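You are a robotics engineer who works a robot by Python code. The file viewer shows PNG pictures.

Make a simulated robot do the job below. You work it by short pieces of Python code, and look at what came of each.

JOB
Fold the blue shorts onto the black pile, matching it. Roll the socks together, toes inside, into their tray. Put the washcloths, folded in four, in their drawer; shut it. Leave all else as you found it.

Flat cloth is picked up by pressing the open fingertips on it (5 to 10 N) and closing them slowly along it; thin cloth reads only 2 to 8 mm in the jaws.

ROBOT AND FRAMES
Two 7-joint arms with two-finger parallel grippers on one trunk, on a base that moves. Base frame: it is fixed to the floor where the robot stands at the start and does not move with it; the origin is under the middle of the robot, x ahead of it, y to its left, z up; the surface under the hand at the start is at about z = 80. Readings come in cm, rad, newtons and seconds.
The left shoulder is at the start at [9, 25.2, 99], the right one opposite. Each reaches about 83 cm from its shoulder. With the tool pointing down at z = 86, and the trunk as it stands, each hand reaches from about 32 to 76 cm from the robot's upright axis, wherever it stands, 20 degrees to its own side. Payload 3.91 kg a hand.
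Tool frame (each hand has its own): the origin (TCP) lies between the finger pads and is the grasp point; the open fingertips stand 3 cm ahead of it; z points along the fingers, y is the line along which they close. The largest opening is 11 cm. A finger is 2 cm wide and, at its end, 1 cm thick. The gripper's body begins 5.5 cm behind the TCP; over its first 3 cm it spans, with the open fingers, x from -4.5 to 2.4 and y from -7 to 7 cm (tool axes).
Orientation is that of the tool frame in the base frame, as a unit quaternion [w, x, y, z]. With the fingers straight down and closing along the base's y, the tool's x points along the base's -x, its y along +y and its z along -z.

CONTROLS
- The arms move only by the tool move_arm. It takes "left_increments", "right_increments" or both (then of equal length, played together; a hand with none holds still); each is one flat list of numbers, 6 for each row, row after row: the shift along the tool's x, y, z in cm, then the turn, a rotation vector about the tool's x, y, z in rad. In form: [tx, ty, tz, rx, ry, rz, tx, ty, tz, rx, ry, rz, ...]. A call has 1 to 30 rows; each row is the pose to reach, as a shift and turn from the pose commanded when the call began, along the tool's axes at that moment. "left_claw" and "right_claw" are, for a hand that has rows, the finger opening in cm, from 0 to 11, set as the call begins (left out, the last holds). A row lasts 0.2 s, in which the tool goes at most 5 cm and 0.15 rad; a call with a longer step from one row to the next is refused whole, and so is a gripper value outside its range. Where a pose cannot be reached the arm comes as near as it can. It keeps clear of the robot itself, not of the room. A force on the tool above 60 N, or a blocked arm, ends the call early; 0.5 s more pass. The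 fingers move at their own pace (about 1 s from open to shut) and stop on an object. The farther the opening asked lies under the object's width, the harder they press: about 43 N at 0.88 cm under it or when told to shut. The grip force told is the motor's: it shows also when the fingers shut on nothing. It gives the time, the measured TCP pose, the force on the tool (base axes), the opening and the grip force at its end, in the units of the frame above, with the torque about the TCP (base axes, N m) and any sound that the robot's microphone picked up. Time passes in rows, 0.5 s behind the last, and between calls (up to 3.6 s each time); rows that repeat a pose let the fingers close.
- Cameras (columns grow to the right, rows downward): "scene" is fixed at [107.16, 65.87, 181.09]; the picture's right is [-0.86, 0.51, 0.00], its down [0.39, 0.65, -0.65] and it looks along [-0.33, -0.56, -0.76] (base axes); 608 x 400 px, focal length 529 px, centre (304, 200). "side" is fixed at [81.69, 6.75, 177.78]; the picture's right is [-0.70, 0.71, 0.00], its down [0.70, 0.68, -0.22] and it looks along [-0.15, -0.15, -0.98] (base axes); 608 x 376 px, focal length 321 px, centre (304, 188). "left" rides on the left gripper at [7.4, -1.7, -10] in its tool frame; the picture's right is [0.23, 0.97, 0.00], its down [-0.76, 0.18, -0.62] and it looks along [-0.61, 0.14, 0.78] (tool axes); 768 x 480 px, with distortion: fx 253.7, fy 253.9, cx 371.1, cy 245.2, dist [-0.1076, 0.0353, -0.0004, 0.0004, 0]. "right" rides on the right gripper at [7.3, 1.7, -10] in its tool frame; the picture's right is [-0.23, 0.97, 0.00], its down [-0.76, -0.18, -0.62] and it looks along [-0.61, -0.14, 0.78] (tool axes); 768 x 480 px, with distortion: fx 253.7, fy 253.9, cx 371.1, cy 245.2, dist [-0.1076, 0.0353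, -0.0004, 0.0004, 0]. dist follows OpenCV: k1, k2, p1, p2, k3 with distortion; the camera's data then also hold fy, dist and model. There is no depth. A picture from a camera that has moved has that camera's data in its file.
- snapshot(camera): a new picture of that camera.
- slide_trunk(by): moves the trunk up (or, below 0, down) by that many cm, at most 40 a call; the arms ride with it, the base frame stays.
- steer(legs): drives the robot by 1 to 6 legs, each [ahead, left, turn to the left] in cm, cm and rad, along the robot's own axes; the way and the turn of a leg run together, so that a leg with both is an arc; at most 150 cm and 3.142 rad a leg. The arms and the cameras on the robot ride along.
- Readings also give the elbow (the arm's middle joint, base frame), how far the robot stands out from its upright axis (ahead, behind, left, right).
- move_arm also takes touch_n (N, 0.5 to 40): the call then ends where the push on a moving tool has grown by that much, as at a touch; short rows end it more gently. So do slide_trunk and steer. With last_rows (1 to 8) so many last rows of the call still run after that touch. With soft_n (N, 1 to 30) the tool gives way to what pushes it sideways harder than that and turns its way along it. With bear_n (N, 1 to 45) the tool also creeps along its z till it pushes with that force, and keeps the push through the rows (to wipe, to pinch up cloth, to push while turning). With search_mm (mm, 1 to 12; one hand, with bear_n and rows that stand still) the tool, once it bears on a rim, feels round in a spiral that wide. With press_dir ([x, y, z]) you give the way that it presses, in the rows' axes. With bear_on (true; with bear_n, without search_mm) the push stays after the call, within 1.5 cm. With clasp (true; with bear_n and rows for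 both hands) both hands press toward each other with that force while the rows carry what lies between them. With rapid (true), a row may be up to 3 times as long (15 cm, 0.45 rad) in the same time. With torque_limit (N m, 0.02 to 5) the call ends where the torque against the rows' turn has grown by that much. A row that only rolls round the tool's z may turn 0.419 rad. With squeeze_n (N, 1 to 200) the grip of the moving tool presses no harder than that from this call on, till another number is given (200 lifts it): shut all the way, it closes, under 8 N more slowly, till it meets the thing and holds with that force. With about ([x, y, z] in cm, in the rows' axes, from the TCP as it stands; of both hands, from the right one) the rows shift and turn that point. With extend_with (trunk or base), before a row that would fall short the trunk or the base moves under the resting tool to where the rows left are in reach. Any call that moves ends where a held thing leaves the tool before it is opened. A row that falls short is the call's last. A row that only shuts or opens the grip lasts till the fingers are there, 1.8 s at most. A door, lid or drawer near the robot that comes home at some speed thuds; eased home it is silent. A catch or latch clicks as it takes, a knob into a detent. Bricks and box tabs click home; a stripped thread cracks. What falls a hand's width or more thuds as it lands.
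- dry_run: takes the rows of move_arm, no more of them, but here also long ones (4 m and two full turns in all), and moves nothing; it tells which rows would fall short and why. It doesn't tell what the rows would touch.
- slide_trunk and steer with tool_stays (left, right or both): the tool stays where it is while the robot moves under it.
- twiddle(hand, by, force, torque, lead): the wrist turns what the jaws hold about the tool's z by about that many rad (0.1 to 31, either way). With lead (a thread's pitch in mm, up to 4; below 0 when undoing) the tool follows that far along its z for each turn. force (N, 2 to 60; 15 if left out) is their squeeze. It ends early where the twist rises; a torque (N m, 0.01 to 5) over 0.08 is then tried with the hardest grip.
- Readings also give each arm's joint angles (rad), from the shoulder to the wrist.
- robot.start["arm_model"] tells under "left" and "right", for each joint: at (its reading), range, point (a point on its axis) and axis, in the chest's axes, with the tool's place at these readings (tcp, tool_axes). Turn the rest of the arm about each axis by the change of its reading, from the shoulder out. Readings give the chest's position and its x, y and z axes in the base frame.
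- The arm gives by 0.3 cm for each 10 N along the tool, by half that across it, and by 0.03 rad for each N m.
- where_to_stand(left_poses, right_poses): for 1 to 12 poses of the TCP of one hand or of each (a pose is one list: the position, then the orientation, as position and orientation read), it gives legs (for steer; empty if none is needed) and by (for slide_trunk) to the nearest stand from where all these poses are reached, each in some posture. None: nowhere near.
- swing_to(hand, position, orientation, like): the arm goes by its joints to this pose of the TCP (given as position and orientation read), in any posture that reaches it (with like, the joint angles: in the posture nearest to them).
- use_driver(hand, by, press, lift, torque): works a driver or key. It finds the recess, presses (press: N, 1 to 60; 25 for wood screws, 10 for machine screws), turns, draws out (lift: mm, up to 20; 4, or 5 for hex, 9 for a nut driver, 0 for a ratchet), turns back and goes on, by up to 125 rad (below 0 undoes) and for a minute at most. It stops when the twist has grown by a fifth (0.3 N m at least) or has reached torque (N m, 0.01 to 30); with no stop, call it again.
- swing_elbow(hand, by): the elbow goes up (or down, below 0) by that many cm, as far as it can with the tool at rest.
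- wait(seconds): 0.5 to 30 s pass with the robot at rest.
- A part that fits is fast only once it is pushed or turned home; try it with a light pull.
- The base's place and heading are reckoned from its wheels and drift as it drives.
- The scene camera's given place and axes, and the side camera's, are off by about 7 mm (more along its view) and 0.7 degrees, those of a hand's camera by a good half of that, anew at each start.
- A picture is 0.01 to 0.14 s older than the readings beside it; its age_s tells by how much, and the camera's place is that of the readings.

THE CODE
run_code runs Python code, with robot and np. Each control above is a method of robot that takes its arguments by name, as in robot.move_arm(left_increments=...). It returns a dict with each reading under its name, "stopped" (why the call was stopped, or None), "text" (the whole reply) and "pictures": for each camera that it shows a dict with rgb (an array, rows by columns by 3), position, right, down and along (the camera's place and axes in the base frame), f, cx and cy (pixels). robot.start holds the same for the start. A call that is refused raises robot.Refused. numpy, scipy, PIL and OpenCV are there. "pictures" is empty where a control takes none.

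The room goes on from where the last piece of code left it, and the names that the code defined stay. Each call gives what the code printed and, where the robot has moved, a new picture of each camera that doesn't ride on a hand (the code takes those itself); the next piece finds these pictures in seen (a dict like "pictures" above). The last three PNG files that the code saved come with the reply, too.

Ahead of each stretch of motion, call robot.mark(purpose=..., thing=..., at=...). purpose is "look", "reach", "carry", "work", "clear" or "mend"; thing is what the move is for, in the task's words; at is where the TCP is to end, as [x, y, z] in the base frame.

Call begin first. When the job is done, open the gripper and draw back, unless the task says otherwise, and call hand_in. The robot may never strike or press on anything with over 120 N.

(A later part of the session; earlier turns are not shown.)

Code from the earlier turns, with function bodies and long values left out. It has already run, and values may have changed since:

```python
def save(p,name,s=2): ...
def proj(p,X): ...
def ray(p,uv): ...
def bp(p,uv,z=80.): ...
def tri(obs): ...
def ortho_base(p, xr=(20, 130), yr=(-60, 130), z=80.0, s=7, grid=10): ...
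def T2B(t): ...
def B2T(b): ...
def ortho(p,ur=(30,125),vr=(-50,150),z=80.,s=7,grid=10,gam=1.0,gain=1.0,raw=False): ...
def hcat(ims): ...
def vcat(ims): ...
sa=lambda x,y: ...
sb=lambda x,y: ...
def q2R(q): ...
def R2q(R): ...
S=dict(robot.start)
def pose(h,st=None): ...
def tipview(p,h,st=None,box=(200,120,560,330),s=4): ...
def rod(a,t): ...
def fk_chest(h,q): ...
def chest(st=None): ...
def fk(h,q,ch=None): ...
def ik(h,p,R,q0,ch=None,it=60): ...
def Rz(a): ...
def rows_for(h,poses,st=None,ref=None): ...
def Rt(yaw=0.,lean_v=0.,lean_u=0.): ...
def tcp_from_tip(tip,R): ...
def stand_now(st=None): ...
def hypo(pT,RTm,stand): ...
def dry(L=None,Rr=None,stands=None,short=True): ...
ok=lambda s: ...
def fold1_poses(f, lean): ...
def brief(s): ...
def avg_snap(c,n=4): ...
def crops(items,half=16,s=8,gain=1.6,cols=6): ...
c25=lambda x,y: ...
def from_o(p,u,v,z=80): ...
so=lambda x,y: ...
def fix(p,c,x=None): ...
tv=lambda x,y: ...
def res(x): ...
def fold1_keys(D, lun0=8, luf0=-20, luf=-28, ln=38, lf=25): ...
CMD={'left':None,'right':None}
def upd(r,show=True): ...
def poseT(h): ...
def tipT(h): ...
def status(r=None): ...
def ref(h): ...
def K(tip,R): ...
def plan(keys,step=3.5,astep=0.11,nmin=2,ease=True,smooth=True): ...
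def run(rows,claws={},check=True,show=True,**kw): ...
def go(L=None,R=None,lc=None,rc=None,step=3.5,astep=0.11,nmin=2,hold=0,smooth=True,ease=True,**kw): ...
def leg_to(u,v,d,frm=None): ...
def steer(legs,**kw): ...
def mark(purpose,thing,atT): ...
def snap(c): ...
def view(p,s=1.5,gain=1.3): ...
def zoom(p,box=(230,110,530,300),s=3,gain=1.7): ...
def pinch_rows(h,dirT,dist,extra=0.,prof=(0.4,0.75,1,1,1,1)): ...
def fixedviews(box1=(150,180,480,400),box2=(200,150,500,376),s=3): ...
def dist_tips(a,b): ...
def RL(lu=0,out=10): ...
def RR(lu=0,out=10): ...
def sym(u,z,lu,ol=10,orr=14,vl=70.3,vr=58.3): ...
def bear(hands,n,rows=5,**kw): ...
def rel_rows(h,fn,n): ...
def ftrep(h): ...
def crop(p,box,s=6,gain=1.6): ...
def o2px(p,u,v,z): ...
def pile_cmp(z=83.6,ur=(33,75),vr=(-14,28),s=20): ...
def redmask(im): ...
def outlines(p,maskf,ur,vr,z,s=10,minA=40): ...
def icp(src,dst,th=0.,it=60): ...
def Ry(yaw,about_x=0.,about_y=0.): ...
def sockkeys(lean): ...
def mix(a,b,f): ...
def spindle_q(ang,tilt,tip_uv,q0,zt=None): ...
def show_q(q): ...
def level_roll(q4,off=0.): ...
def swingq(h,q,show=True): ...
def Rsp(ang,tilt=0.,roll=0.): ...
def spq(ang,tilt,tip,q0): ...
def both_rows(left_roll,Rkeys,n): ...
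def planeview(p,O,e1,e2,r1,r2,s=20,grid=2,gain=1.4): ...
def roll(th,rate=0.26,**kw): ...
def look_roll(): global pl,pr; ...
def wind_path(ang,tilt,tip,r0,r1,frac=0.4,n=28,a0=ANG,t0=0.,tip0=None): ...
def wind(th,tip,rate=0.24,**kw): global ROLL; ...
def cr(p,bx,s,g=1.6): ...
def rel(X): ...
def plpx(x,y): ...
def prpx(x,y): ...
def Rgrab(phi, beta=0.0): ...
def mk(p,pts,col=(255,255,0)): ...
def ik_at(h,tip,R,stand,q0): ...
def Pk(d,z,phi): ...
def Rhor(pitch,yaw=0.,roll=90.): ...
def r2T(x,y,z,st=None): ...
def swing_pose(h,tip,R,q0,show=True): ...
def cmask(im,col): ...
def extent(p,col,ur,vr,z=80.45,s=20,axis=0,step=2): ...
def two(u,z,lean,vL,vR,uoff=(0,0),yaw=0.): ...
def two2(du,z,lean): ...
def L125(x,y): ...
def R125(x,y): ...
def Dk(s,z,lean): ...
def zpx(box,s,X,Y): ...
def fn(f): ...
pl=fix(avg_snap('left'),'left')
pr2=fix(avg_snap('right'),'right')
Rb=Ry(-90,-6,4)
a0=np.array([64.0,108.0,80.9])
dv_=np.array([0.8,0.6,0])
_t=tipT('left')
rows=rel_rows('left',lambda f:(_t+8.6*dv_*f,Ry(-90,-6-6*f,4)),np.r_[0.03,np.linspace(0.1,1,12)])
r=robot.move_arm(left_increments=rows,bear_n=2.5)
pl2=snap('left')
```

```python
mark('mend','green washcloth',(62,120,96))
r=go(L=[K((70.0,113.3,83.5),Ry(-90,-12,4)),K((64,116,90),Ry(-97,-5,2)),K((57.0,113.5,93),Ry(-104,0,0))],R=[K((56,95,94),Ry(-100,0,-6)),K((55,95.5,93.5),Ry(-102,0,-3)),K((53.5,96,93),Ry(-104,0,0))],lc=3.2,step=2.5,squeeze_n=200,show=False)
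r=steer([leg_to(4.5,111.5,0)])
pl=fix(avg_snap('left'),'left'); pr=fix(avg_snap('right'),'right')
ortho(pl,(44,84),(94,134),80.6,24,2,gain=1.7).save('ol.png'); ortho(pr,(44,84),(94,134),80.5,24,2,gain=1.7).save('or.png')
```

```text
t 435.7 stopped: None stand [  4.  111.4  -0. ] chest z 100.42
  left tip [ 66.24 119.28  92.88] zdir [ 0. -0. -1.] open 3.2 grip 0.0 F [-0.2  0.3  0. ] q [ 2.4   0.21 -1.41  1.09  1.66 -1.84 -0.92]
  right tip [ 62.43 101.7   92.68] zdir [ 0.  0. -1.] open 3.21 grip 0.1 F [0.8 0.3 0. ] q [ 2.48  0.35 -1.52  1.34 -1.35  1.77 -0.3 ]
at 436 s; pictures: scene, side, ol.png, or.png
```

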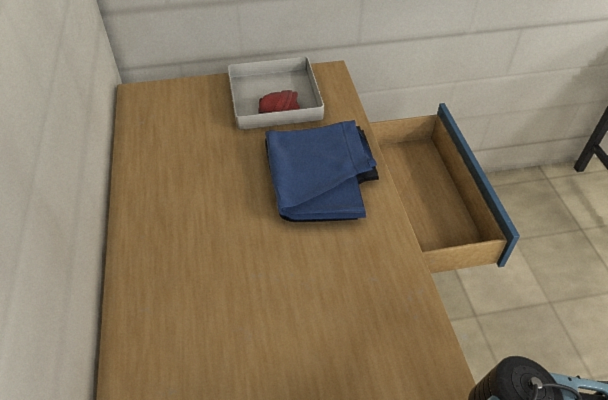

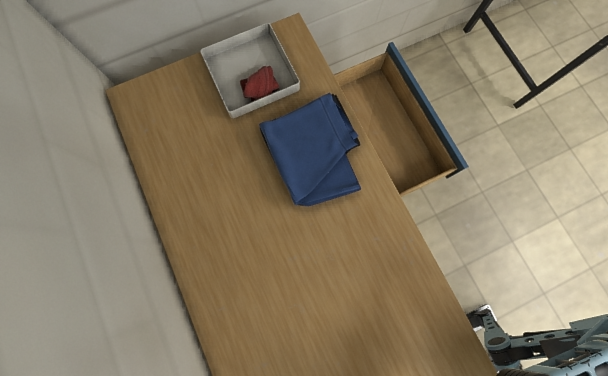

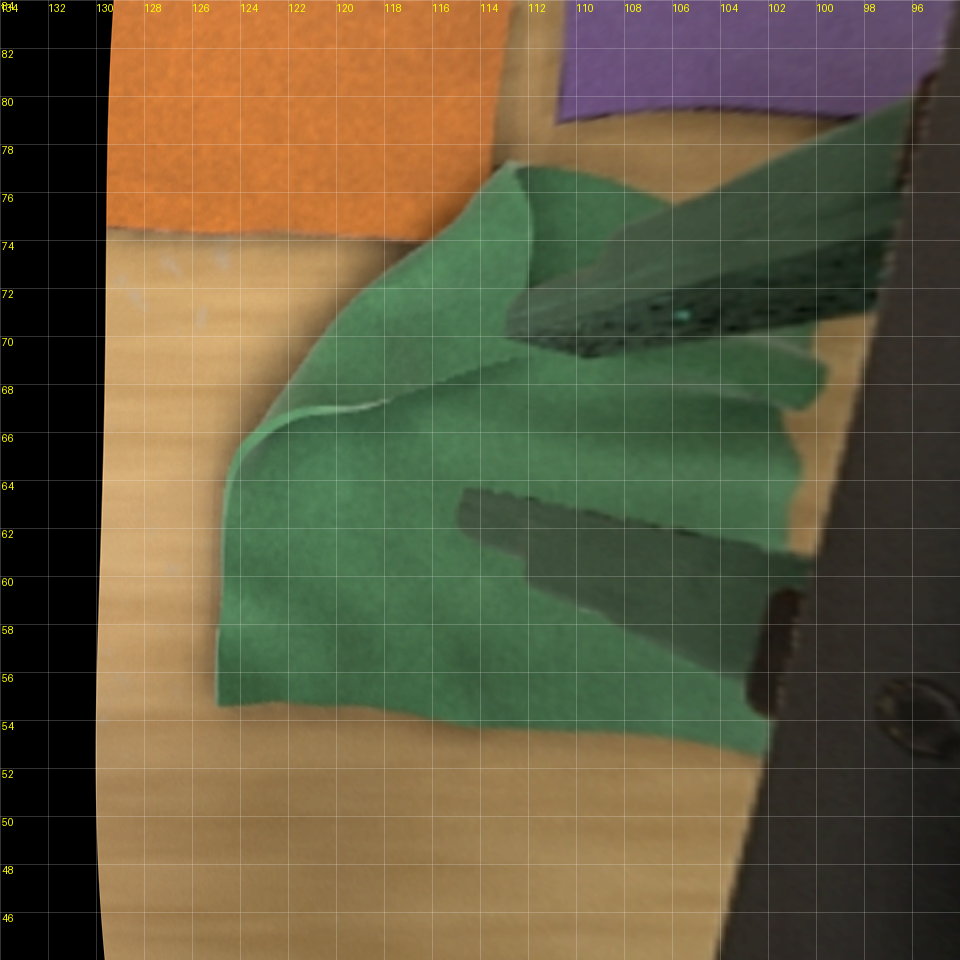

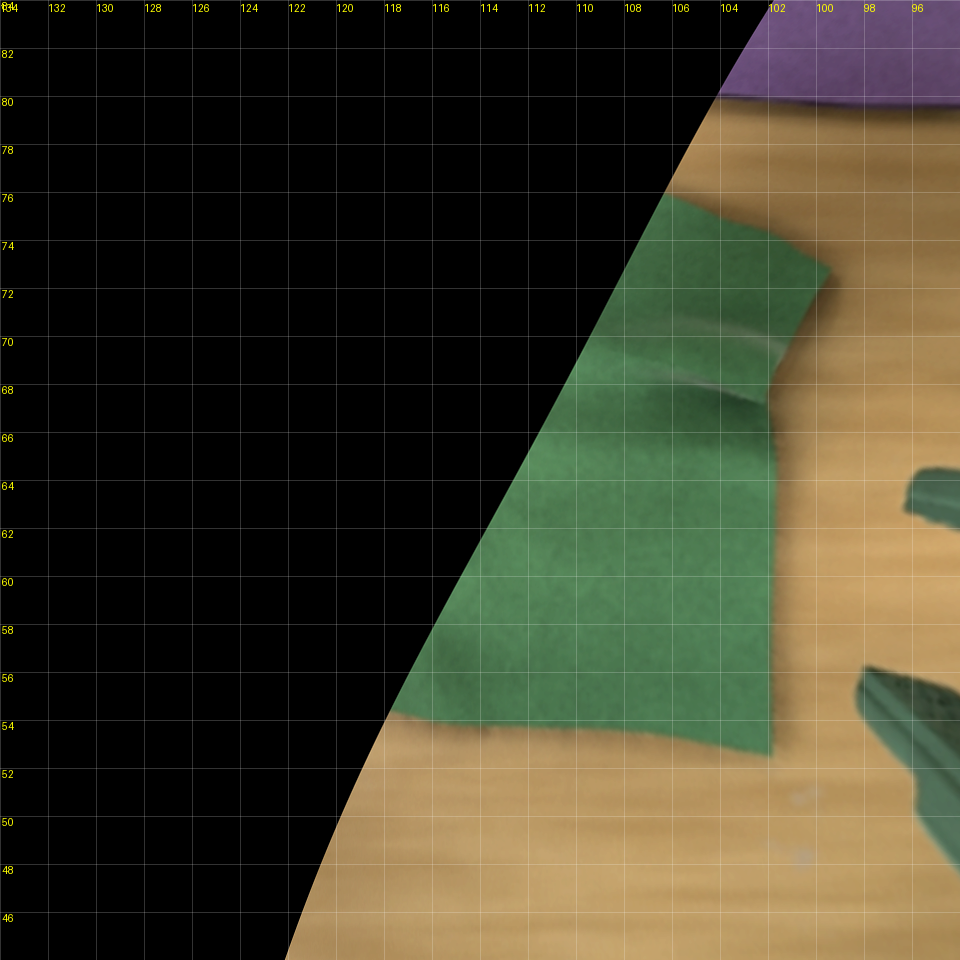

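```python
gl=np.array([57.5,121.3]); gr=np.array([56.0,105.3]); Rg=Ry(-95,0,0)
mark('mend','green washcloth',(*gl,83.5))
r=go(L=[K((59.5,121,85.5),Ry(-97,0,0)),K((*gl,82.3),Rg),K((*gl,80.9),Rg)],R=[K((57.5,104.5,85.5),Ry(-97,0,0)),K((*gr,82.4),Rg),K((*gr,81.0),Rg)],step=2.2,show=False)
r=bear(['left','right'],7,7); ftrep('left'); ftrep('right')
pl=snap('left'); pr=snap('right')
hcat([zoom(pl,(250,40,490,280),2.5,1.8),zoom(pr,(250,40,490,280),2.5,1.8)]).save('z.png')
```

```text
t 439.6 stopped: None stand [  4.1 111.4  -0. ] chest z 100.3
  left tip [ 57.53 121.3   80.28] zdir [ 0.  0. -1.] open 3.2 grip 0.1 F [0.5 0.5 6.8] q [ 2.2   0.47 -1.47  1.69  1.57 -1.67 -0.44]
  right tip [ 56.02 105.35  80.44] zdir [ 0.  0. -1.] open 3.21 grip 0.2 F [ 1.1 -0.4  7. ] q [ 2.29  0.39 -1.59  1.69 -1.49  1.58 -0.17]
  * left_mean force [0.38, 0.32, 4.35]
  * right_mean force [0.73, -0.48, 4.48]
  * left joints allow a turn about the tool's z of [2.443, -3.316]
  * right joints allow a turn about the tool's z of [3.142, -2.793]
left tool F [ 0.5  0.4 -6.8] tool M [-0.031 -0.019 -0.01 ] y of contact (cm) 0.26
right tool F [-0.3  1.2 -7. ] tool M [0. 0. 0.] y of contact (cm) -0.5
at 440 s; pictures: scene, side, z.png
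```

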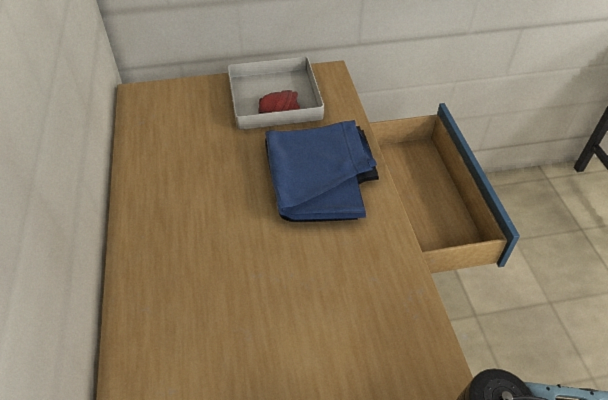

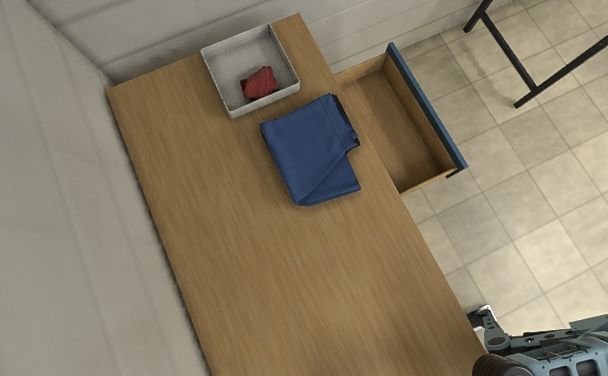

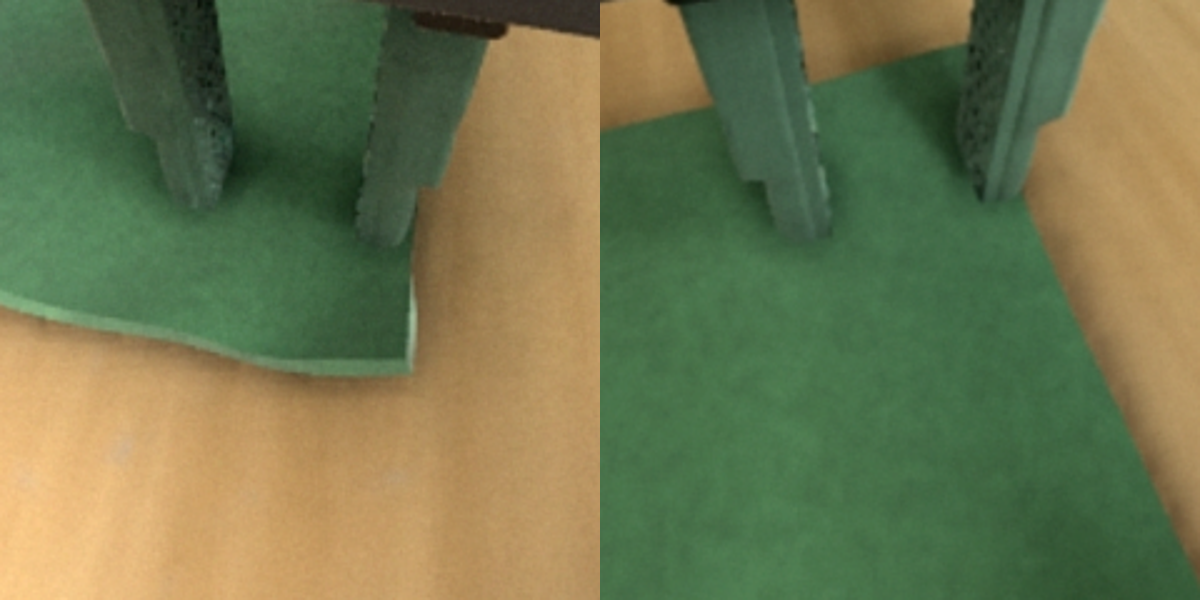

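```python
r=robot.move_arm(left_increments=[0.]*72,right_increments=[0.]*72,left_claw=0.,right_claw=0.,bear_n=7,squeeze_n=11); CMD['left']=CMD['right']=None; upd(r)
assert 0.3<S['left_opening']<0.8 and 0.3<S['right_opening']<0.8
mark('mend','green washcloth',(69,120.3,107))
Lk=[K((58.3,121.3,85),Ry(-95,0,0)),K((62.5,121.0,95),Ry(-92,-4,4)),K((68.5,120.3,104),Ry(-90,-10,6))]
Rk=[K((57.0,105.0,85.2),Ry(-95,0,0)),K((62.0,104.4,95.2),Ry(-92,-4,-4)),K((68.5,103.6,104.4),Ry(-90,-10,-6))]
print(brief(dry(Lk,Rk)))
r=go(L=Lk,R=Rk,step=2.5)
pl=snap('left'); pr=snap('right'); view(pl,1.3,1.6).save('l.png'); view(pr,1.3,1.6).save('r.png')
```

```text
t 444.3 stopped: None stand [  4.1 111.4  -0. ] chest z 100.3
  left tip [ 57.49 121.29  80.33] zdir [ 0.01 -0.   -1.  ] open 0.53 grip 7.0 F [0.6 0.4 6.4] q [ 2.19  0.47 -1.46  1.7   1.57 -1.67 -0.43]
  right tip [ 55.97 105.33  80.47] zdir [ 0.  0. -1.] open 0.42 grip 13.3 F [-0.9 -0.3  6.2] q [ 2.29  0.39 -1.58  1.7  -1.49  1.58 -0.17]
  * left_mean force [0.53, 0.27, 6.94]
  * right_mean force [-0.47, -0.29, 7.02]
  * left joints allow a turn about the tool's z of [2.443, -3.316]
  * right joints allow a turn about the tool's z of [3.142, -2.793]
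ok
t 447.9 stopped: None stand [  4.1 111.4  -0. ] chest z 100.44
  left tip [ 68.65 120.23 103.54] zdir [ 0.16 -0.11 -0.98] open 0.46 grip 13.9 F [-0.3 -2.  -0.4] q [ 2.55  0.21 -1.32  0.96  1.63 -1.83 -0.78]
  right tip [ 68.64 103.68 104.06] zdir [ 0.17  0.1  -0.98] open 0.39 grip 12.2 F [ 0.8  3.  -0.4] q [ 2.6   0.18 -1.4   0.92 -1.44  1.8  -0.78]
  * left joints allow a turn about the tool's z of [2.094, -3.84]
  * right joints allow a turn about the tool's z of [3.84, -2.094]
at 448 s; pictures: scene, side, l.png, r.png
```

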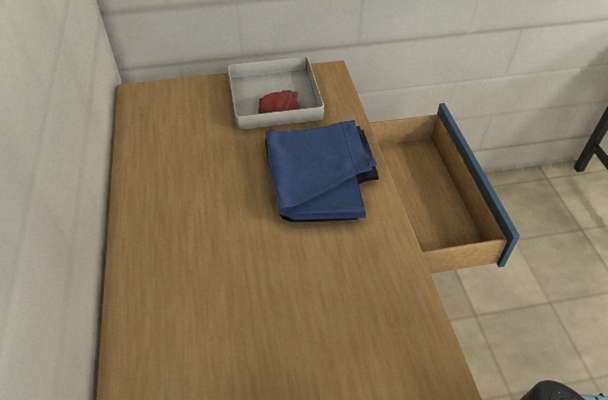

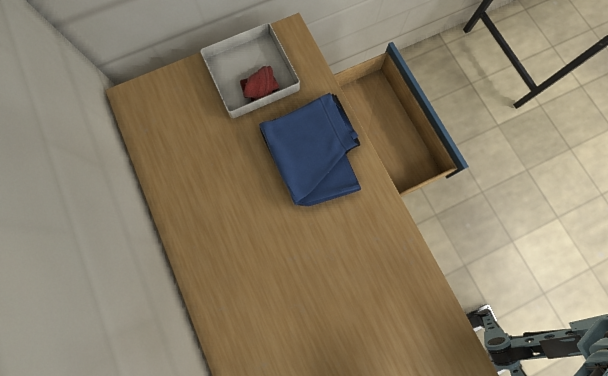

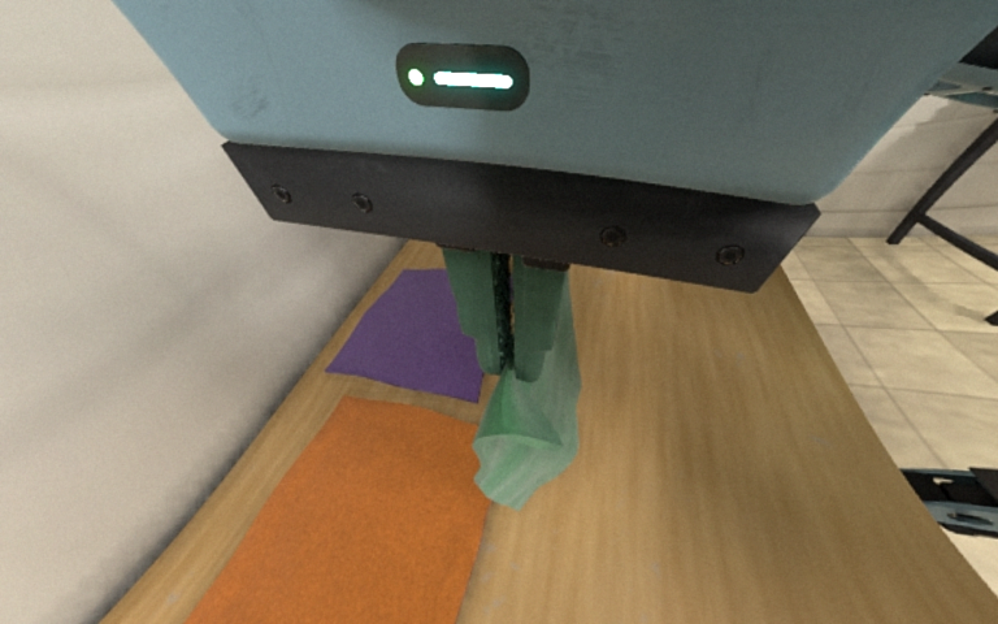

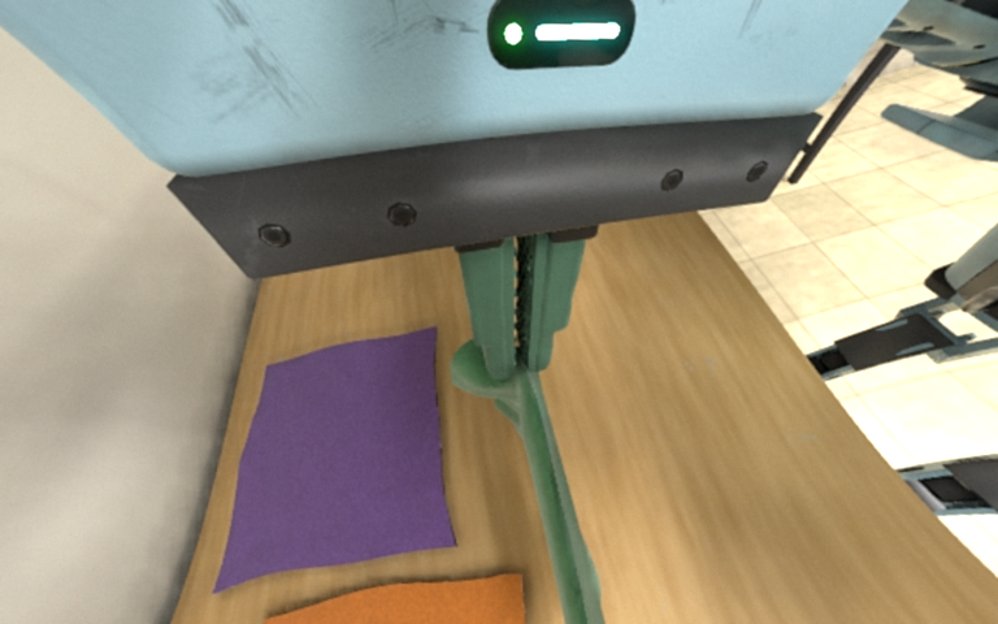

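```python
mark('mend','green washcloth',(47,119.8,84.5))
def pair(u,z,lean,vl=119.9,vr=104.0,out=3): return K((u,vl,z),Ry(-90,-lean,out)),K((u,vr,z+0.2),Ry(-90,-lean,-out))
ks=[pair(69.5,101.3,12),pair(65,96,16),pair(58,89.5,18),pair(51.5,84.3,18),pair(48.0,82.0,16),pair(46.0,81.4,14)]
Lk=[k[0] for k in ks]; Rk=[k[1] for k in ks]
print(brief(dry(Lk,Rk)))
r=go(L=Lk,R=Rk,step=1.8)
pl=snap('left'); pr=snap('right'); view(pl,1.3,1.6).save('l.png'); view(pr,1.3,1.6).save('r.png')
```

```text
ok
t 453.0 stopped: None stand [  4.1 111.4  -0. ] chest z 100.54
  left tip [ 46.05 119.91  81.37] zdir [ 0.25 -0.04 -0.97] open 0.48 grip 14.1 F [0.1 0.4 1.6] q [ 2.23  0.55 -1.48  2.3   1.41 -1.63  0.16]
  right tip [ 46.03 103.99  81.52] zdir [ 0.25  0.06 -0.97] open 0.39 grip 12.0 F [1.1 0.2 0.5] q [ 2.34  0.53 -1.58  2.28 -1.7   1.52  0.18]
  * left joints allow a turn about the tool's z of [3.142, -2.793]
  * right joints allow a turn about the tool's z of [2.793, -3.142]
at 453 s; pictures: scene, side, l.png, r.png
```

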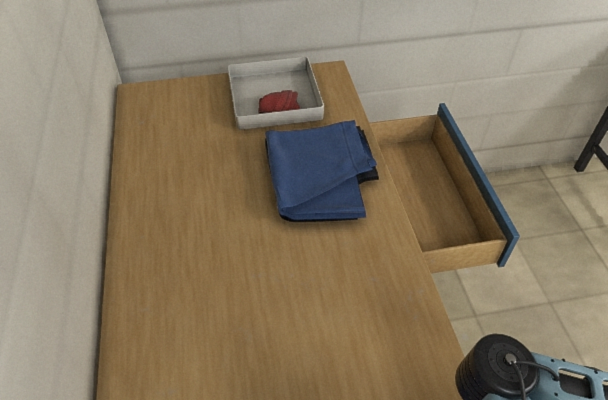

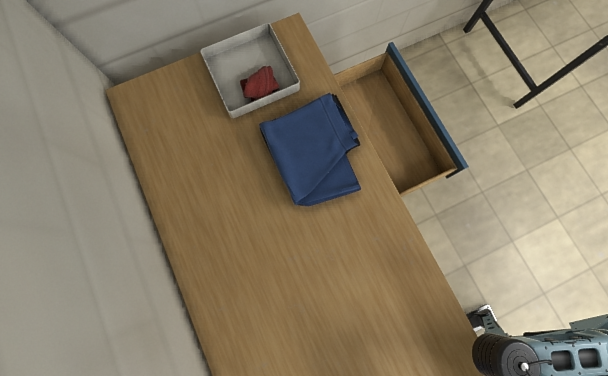

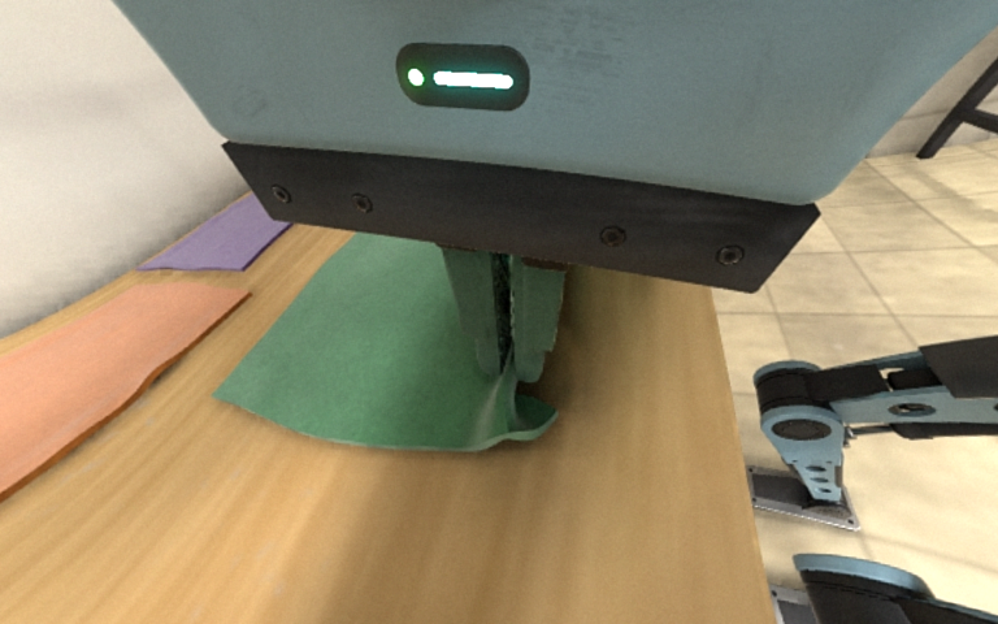

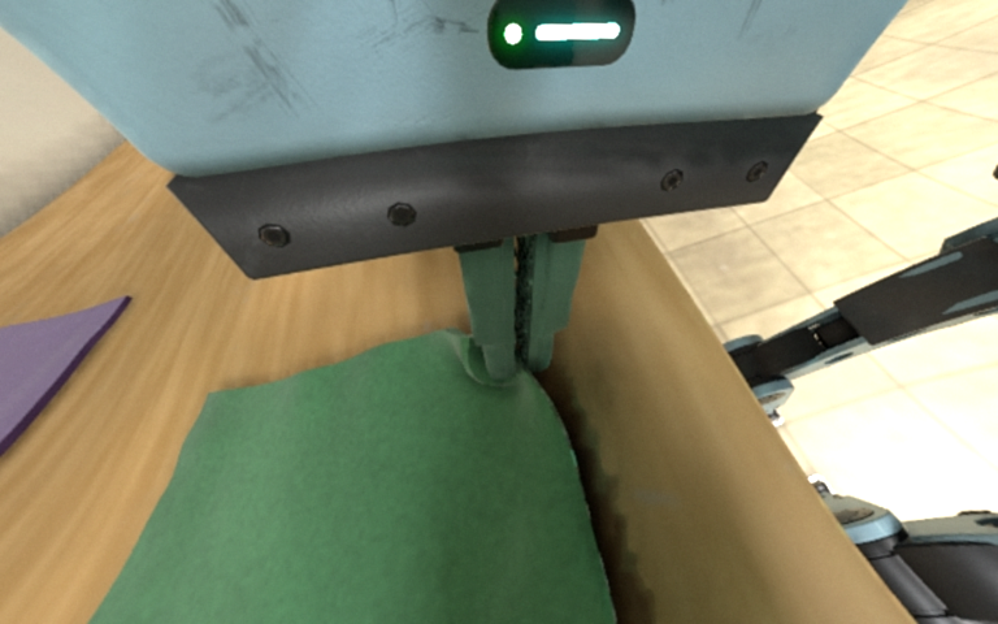

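```python
mark('mend','green washcloth',(56,120,91))
k=pair(46.2,83.2,10)
r=go(L=[k[0]],R=[k[1]],nmin=3,show=False)
k=pair(46.4,83.6,8)
r=go(L=[k[0]],R=[k[1]],lc=3.2,rc=3.2,nmin=4,squeeze_n=200,show=False)
ks=[pair(48,86.5,5),pair(52,89.5,2,120.3,103.7,1),pair(55.5,90,0,120.5,103.5,0)]
r=go(L=[k[0] for k in ks],R=[k[1] for k in ks],step=2.5)
pl=fix(avg_snap('left'),'left'); pr=fix(avg_snap('right'),'right')
hcat([ortho(pl,(38,74),(96,130),80.3,20,2,gain=1.7),ortho(pr,(38,74),(94,116),80.5,20,2,gain=1.7)]).save('o.png')
print(extent(pl,'green',(40,72),(108,128),80.3)); print(extent(pr,'green',(40,72),(96,112),80.5))
```

```text
t 457.0 stopped: None stand [  4.1 111.4  -0. ] chest z 100.52
  left tip [ 55.51 120.56  90.02] zdir [ 0.  0. -1.] open 3.15 grip 0.0 F [-0.3  0.4  0. ] q [ 2.4   0.45 -1.44  1.69  1.77 -1.76 -0.3 ]
  right tip [ 55.5  103.5   90.12] zdir [ 0. -0. -1.] open 3.2 grip 0.1 F [-0.  -0.2  0.3] q [ 2.43  0.42 -1.49  1.67 -1.34  1.72 -0.3 ]
  * left joints allow a turn about the tool's z of [2.618, -3.316]
  * right joints allow a turn about the tool's z of [3.491, -2.618]
[[109.    44.05  68.35  56.2   24.3 ]
 [111.    44.15  66.65  55.4   22.5 ]
 [113.    44.3   66.05  55.18  21.75]
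 [115.    44.65  65.95  55.3   21.3 ]
 [117.    45.    65.8   55.4   20.8 ]
 [119.    45.2   65.7   55.45  20.5 ]
 [121.    44.7   65.8   55.25  21.1 ]
 [123.    44.45  65.85  55.15  21.4 ]]
[[ 97.    48.15  59.15  53.65  11.  ]
 [ 99.    49.3   58.85  54.08   9.55]
 [101.    43.    64.95  53.98  21.95]
 [103.    41.8   65.3   53.55  23.5 ]
 [105.    42.9   65.45  54.18  22.55]
 [107.    43.65  65.85  54.75  22.2 ]
 [109.    43.7   66.15  54.92  22.45]
 [111.    43.8   66.4   55.1   22.6 ]]
at 457 s; pictures: scene, side, o.png
```

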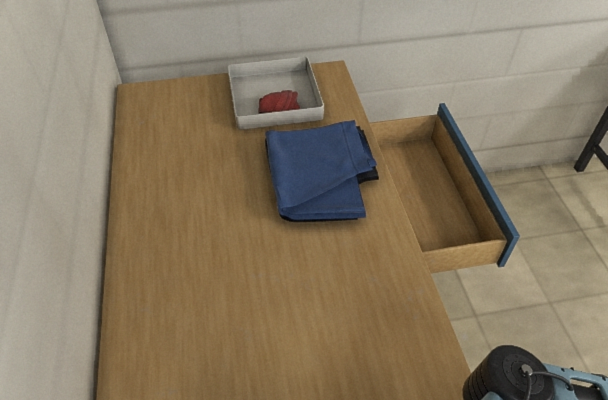

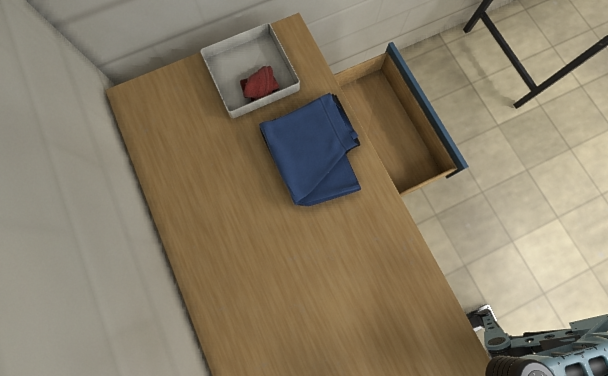

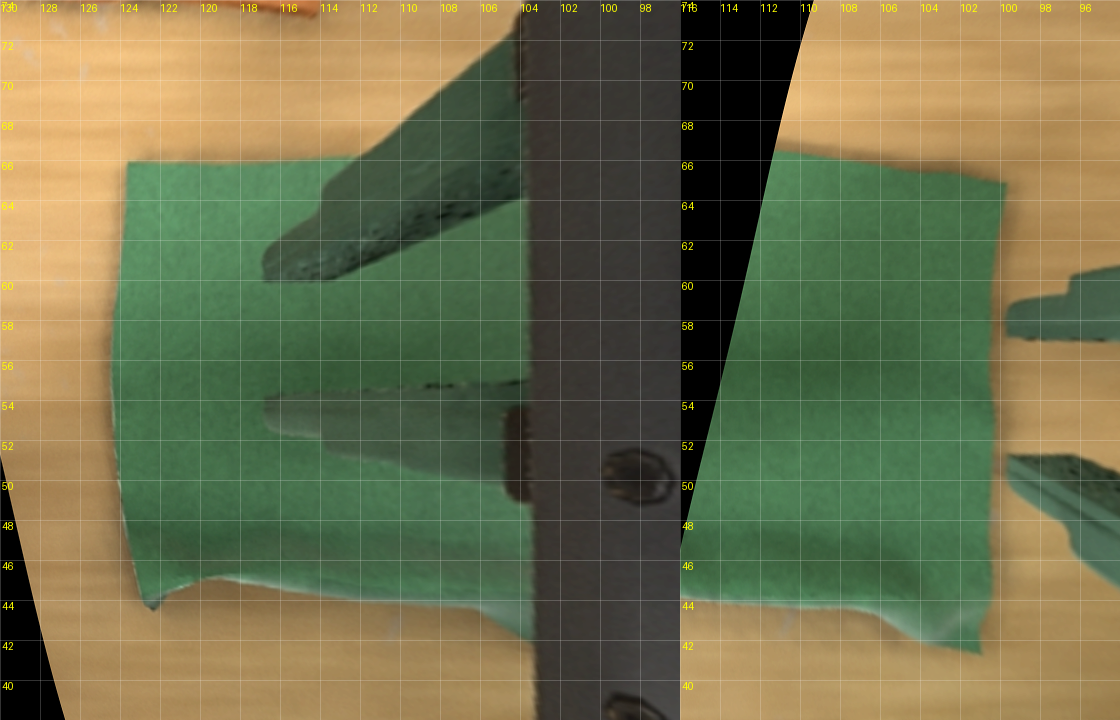

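```python
gl=np.array([53.5,120.5]); gr=np.array([53.1,104.2]); Rg=Ry(-91.5,0,0)
mark('work','green washcloth',(*gl,83.4))
r=go(L=[K((*gl,83),Rg),K((*gl,80.9),Rg)],R=[K((*gr,83.1),Rg),K((*gr,81.05),Rg)],step=2.2,show=False)
r=bear(['left','right'],7,7); ftrep('left'); ftrep('right')
r=robot.move_arm(left_increments=[0.]*72,right_increments=[0.]*72,left_claw=0.,right_claw=0.,bear_n=7,squeeze_n=10); CMD['left']=CMD['right']=None; upd(r)
assert 0.3<S['left_opening']<0.8 and 0.3<S['right_opening']<0.8
def pair2(u,z,lean,vl=120.5,vr=104.2): return K((u,vl,z),Ry(-90,-lean,0)),K((u,vr,z+0.2),Ry(-90,-lean,0))
ks=[pair2(54.3,84,3),pair2(58,89.3,14),pair2(64.3,93.0,30)]
r=go(L=[k[0] for k in ks],R=[k[1] for k in ks],step=2.0)
pl=snap('left'); pr=snap('right'); view(pl,1.3,1.6).save('l.png'); view(pr,1.3,1.6).save('r.png')
```

```text
t 460.3 stopped: None stand [  4.1 111.4  -0. ] chest z 100.44
  left tip [ 53.56 120.55  80.28] zdir [ 0.  0. -1.] open 3.15 grip 0.0 F [0.5 0.8 6.8] q [ 2.25  0.49 -1.54  1.84  1.62 -1.61 -0.24]
  right tip [ 53.16 104.25  80.44] zdir [ 0.01 -0.   -1.  ] open 3.2 grip 0.0 F [ 0.8 -0.9  6.8] q [ 2.28  0.44 -1.58  1.83 -1.5   1.58 -0.16]
  * left_mean force [0.39, 0.55, 4.24]
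  * right_mean force [0.46, -0.79, 4.64]
  * left joints allow a turn about the tool's z of [2.618, -3.142]
  * right joints allow a turn about the tool's z of [3.142, -2.793]
left tool F [ 0.8  0.5 -6.8] tool M [-0.046 -0.036 -0.   ] y of contact (cm) 0.47
right tool F [-0.8  0.9 -6.8] tool M [ 0.061 -0.035  0.02 ] y of contact (cm) -1.31
t 464.9 stopped: None stand [  4.1 111.4  -0. ] chest z 100.44
  left tip [ 53.53 120.53  80.31] zdir [ 0.01  0.01 -1.  ] open 0.49 grip 13.8 F [0.3 1.1 7.8] q [ 2.25  0.49 -1.54  1.85  1.62 -1.62 -0.23]
  right tip [ 53.17 104.29  80.49] zdir [ 0.01  0.   -1.  ] open 0.49 grip 11.7 F [ 0.9 -1.   7.7] q [ 2.28  0.45 -1.57  1.83 -1.5   1.58 -0.16]
  * left_mean force [0.39, 0.88, 6.88]
  * right_mean force [0.49, -0.82, 6.99]
  * left joints allow a turn about the tool's z of [2.618, -3.142]
  * right joints allow a turn about the tool's z of [3.142, -2.793]
t 467.5 stopped: None stand [  4.1 111.4  -0. ] chest z 100.51
  left tip [ 64.44 120.5   92.54] zdir [ 0.49 -0.   -0.87] open 0.48 grip 13.0 F [-0.6  0.1 -0.2] q [ 2.43  0.48 -1.49  1.77  1.31 -1.57 -0.29]
  right tip [ 64.39 104.15  92.78] zdir [ 0.5  -0.   -0.87] open 0.48 grip 11.1 F [ 0.5  0.5 -0.4] q [ 2.48  0.43 -1.54  1.74 -1.8   1.54 -0.26]
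  * left joints allow a turn about the tool's z of [2.618, -3.491]
  * right joints allow a turn about the tool's z of [3.491, -2.793]
at 468 s; pictures: scene, side, l.png, r.png
```

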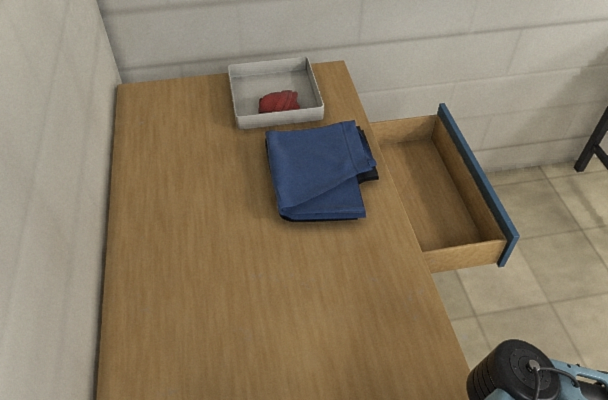

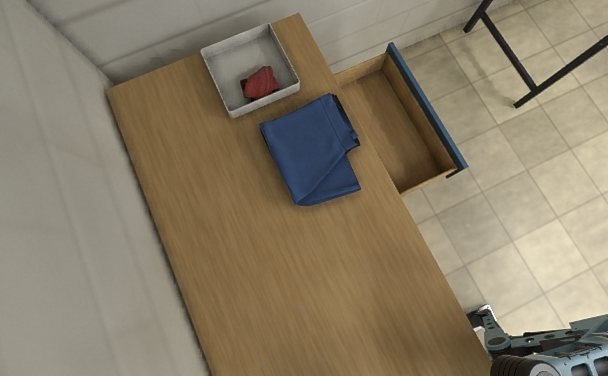

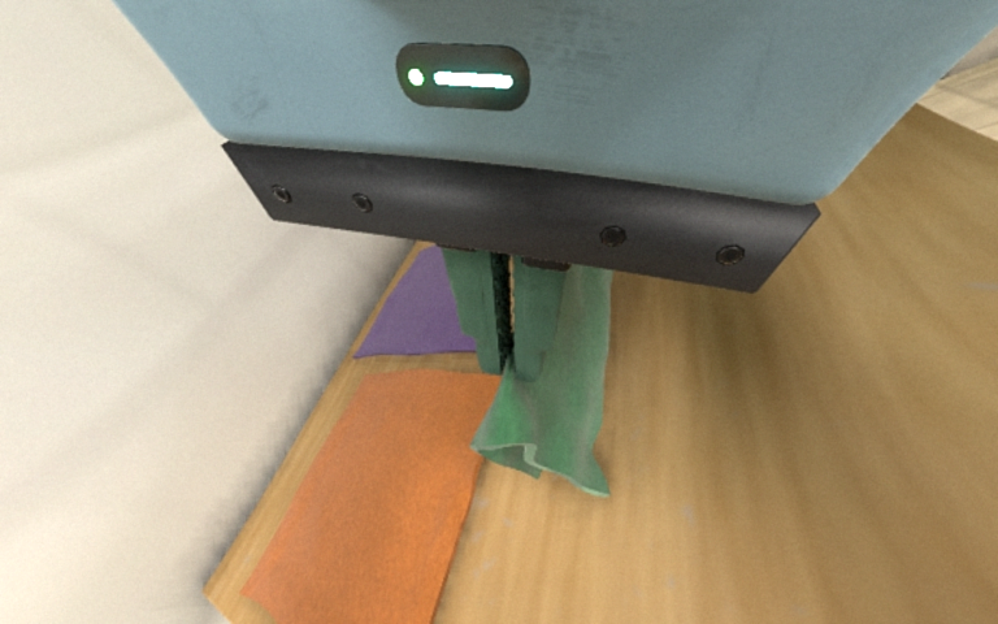

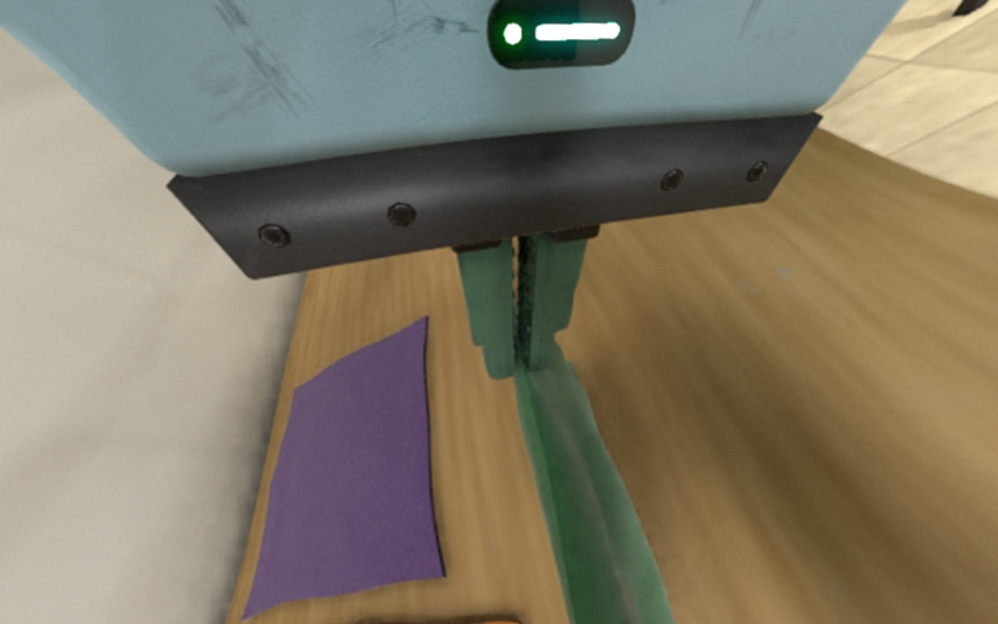

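```python
mark('work','green washcloth',(51,120.5,84))
ks=[pair2(62.6,90.6,33),pair2(58.3,87,38),pair2(54.8,83.7,43),pair2(53.0,81.9,45)]
Lk=[k[0] for k in ks]; Rk=[k[1] for k in ks]
print(brief(dry(Lk,Rk)))
r=go(L=Lk,R=Rk,step=1.6)
pl=snap('left'); pr=snap('right'); view(pl,1.3,1.6).save('l.png'); view(pr,1.3,1.6).save('r.png')
```

```text
ok
t 470.8 stopped: None stand [  4.1 111.4  -0. ] chest z 100.47
  left tip [ 52.98 120.57  81.95] zdir [ 0.71  0.   -0.71] open 0.48 grip 12.8 F [-0.3  0.5  0.1] q [ 2.28  0.52 -1.71  2.39  0.8  -1.69  0.3 ]
  right tip [ 52.97 104.23  82.06] zdir [ 0.71  0.   -0.71] open 0.48 grip 11.1 F [ 1.1  1.  -0.3] q [ 2.34  0.44 -1.76  2.36 -2.31  1.66  0.36]
  * left joints allow a turn about the tool's z of [3.665, -3.142]
  * right joints allow a turn about the tool's z of [2.967, -3.665]
at 471 s; pictures: scene, side, l.png, r.png
```

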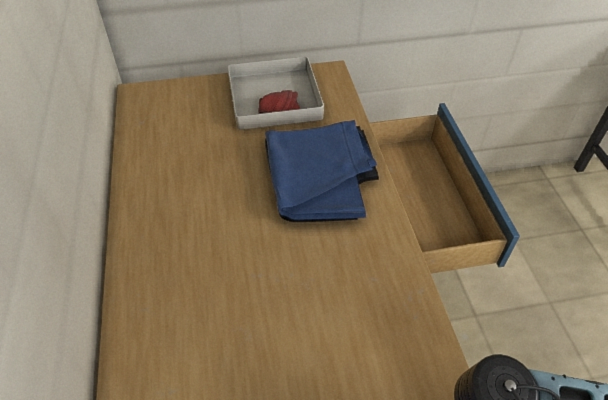

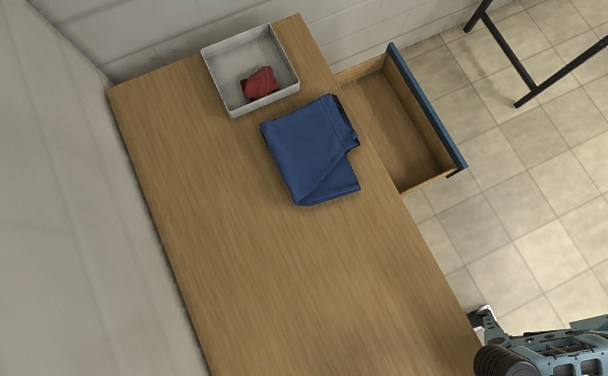

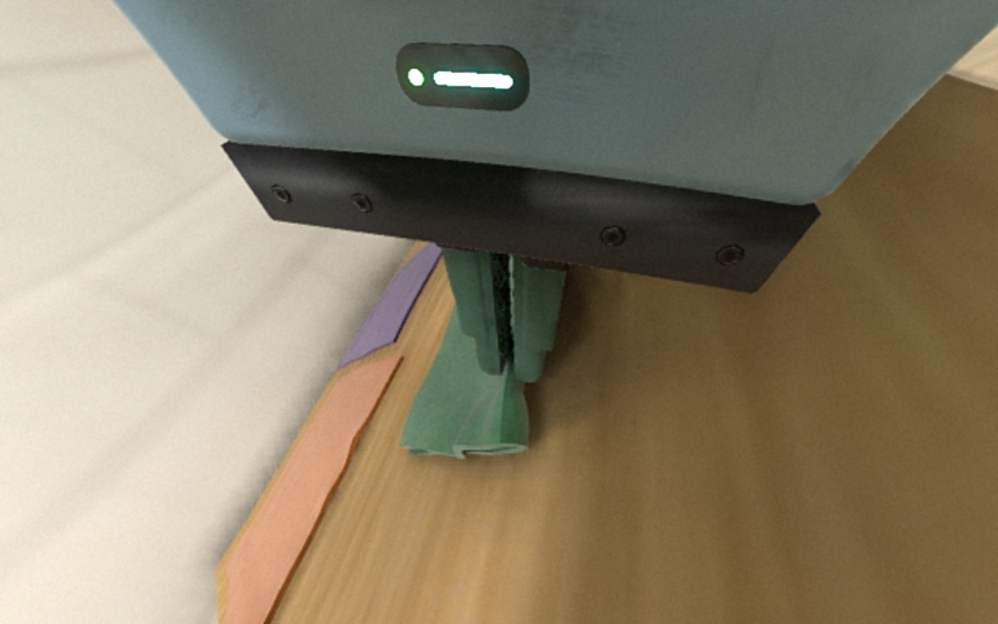

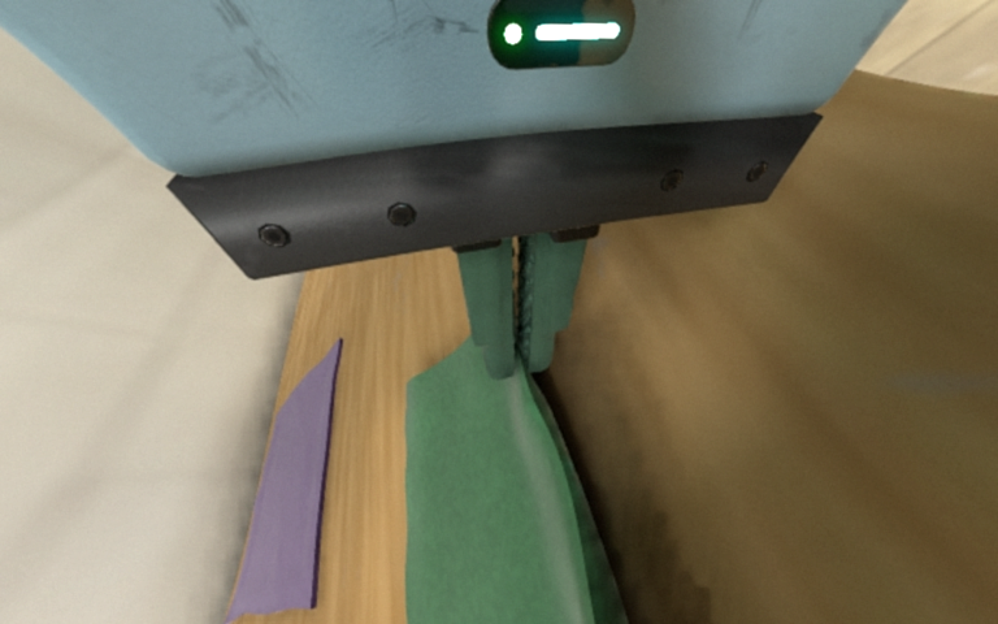

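```python
pl=fix(avg_snap('left'),'left'); zoom(pl,(340,100,480,220),8,1.9).save('l.png')
```

```text
at 471 s; pictures: l.png
```

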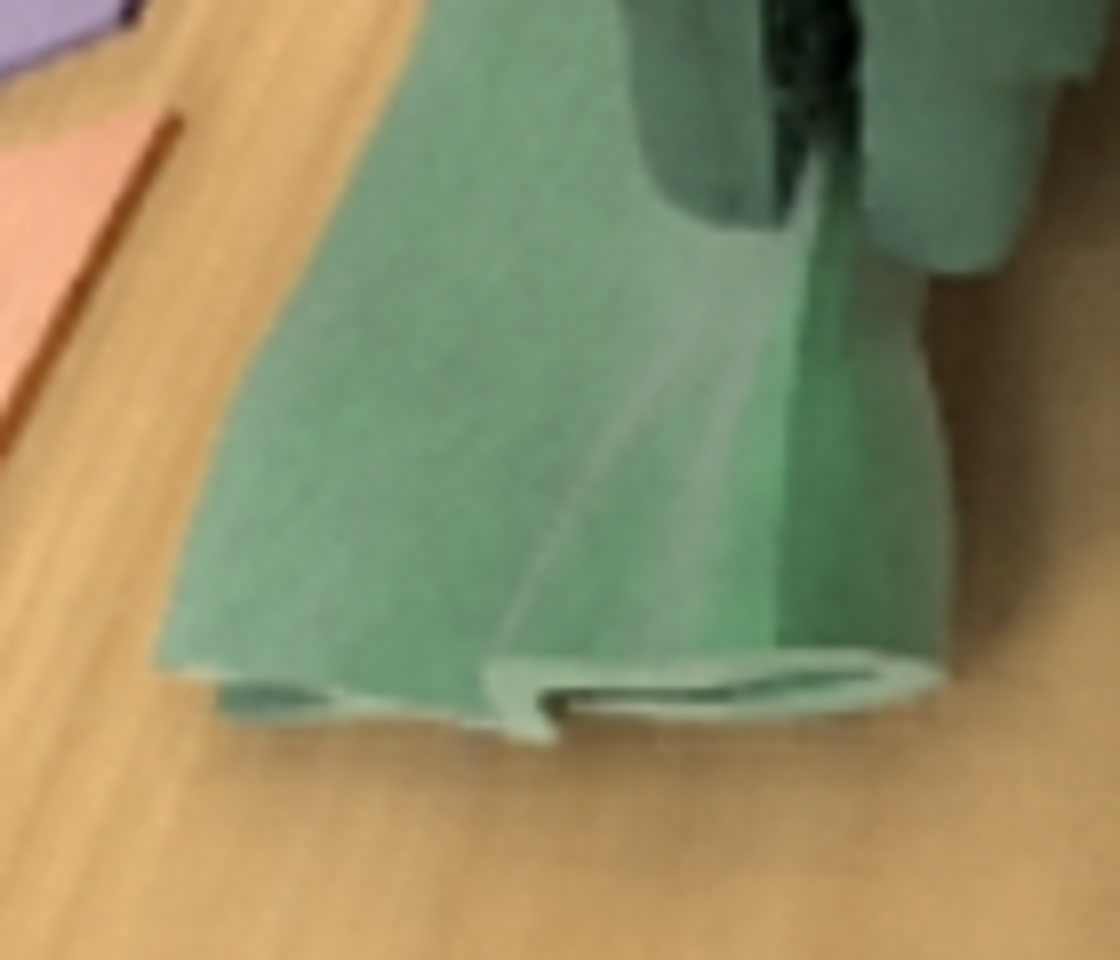

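```python
mark('clear','green washcloth',(52,120.5,89))
k=pair2(52.9,82.3,45)
r=go(L=[k[0]],R=[k[1]],lc=2.2,rc=2.2,nmin=4,squeeze_n=200,show=False)
k=pair2(50.8,84.8,42)
r=go(L=[k[0]],R=[k[1]],nmin=3,show=False)
mark('reach','green washcloth',(59,112.3,92))
Lk=[K((51.5,123,89),Ry(-90,-28,3)),K((55,128,93),Ry(-92,-12,8)),K((58,131,94),Ry(-95,0,12))]
Rk=[K((51.5,104.8,89),Ry(-78,-26,0)),K((55,108,91.5),Ry(-40,-8,4)),K((59,112.3,89),Ry(0,0,0))]
print(brief(dry(Lk,Rk)))
r=go(L=Lk,R=Rk,rc=8.5,step=2.5,astep=0.14)
pl=fix(avg_snap('left'),'left'); pr=fix(avg_snap('right'),'right')
hcat([ortho(pl,(46,72),(96,130),80.6,18,2,gain=1.7),ortho(pr,(46,72),(96,130),80.8,18,2,gain=1.7)]).save('o.png'); view(pl,1.3,1.6).save('l.png'); view(pr,1.3,1.6).save('r.png')
```

```text
ok
t 476.4 stopped: None stand [  4.1 111.4  -0. ] chest z 100.27
  left tip [ 57.97 131.    94.06] zdir [-0.02 -0.21 -0.98] open 2.18 grip 0.1 F [-0.3  0.2  0.3] q [ 2.38  0.74 -1.32  1.64  1.88 -1.76 -0.68]
  right tip [ 58.95 112.32  88.99] zdir [-0.  0. -1.] open 8.53 grip 0.1 F [0.4 0.4 0.1] q [ 2.39  0.13 -1.47  1.34 -1.41  1.73 -1.91]
  * left joints allow a turn about the tool's z of [2.269, -3.84]
  * right joints allow a turn about the tool's z of [5.236, -1.047]
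at 476 s; pictures: scene, side, o.png, l.png, r.png
```

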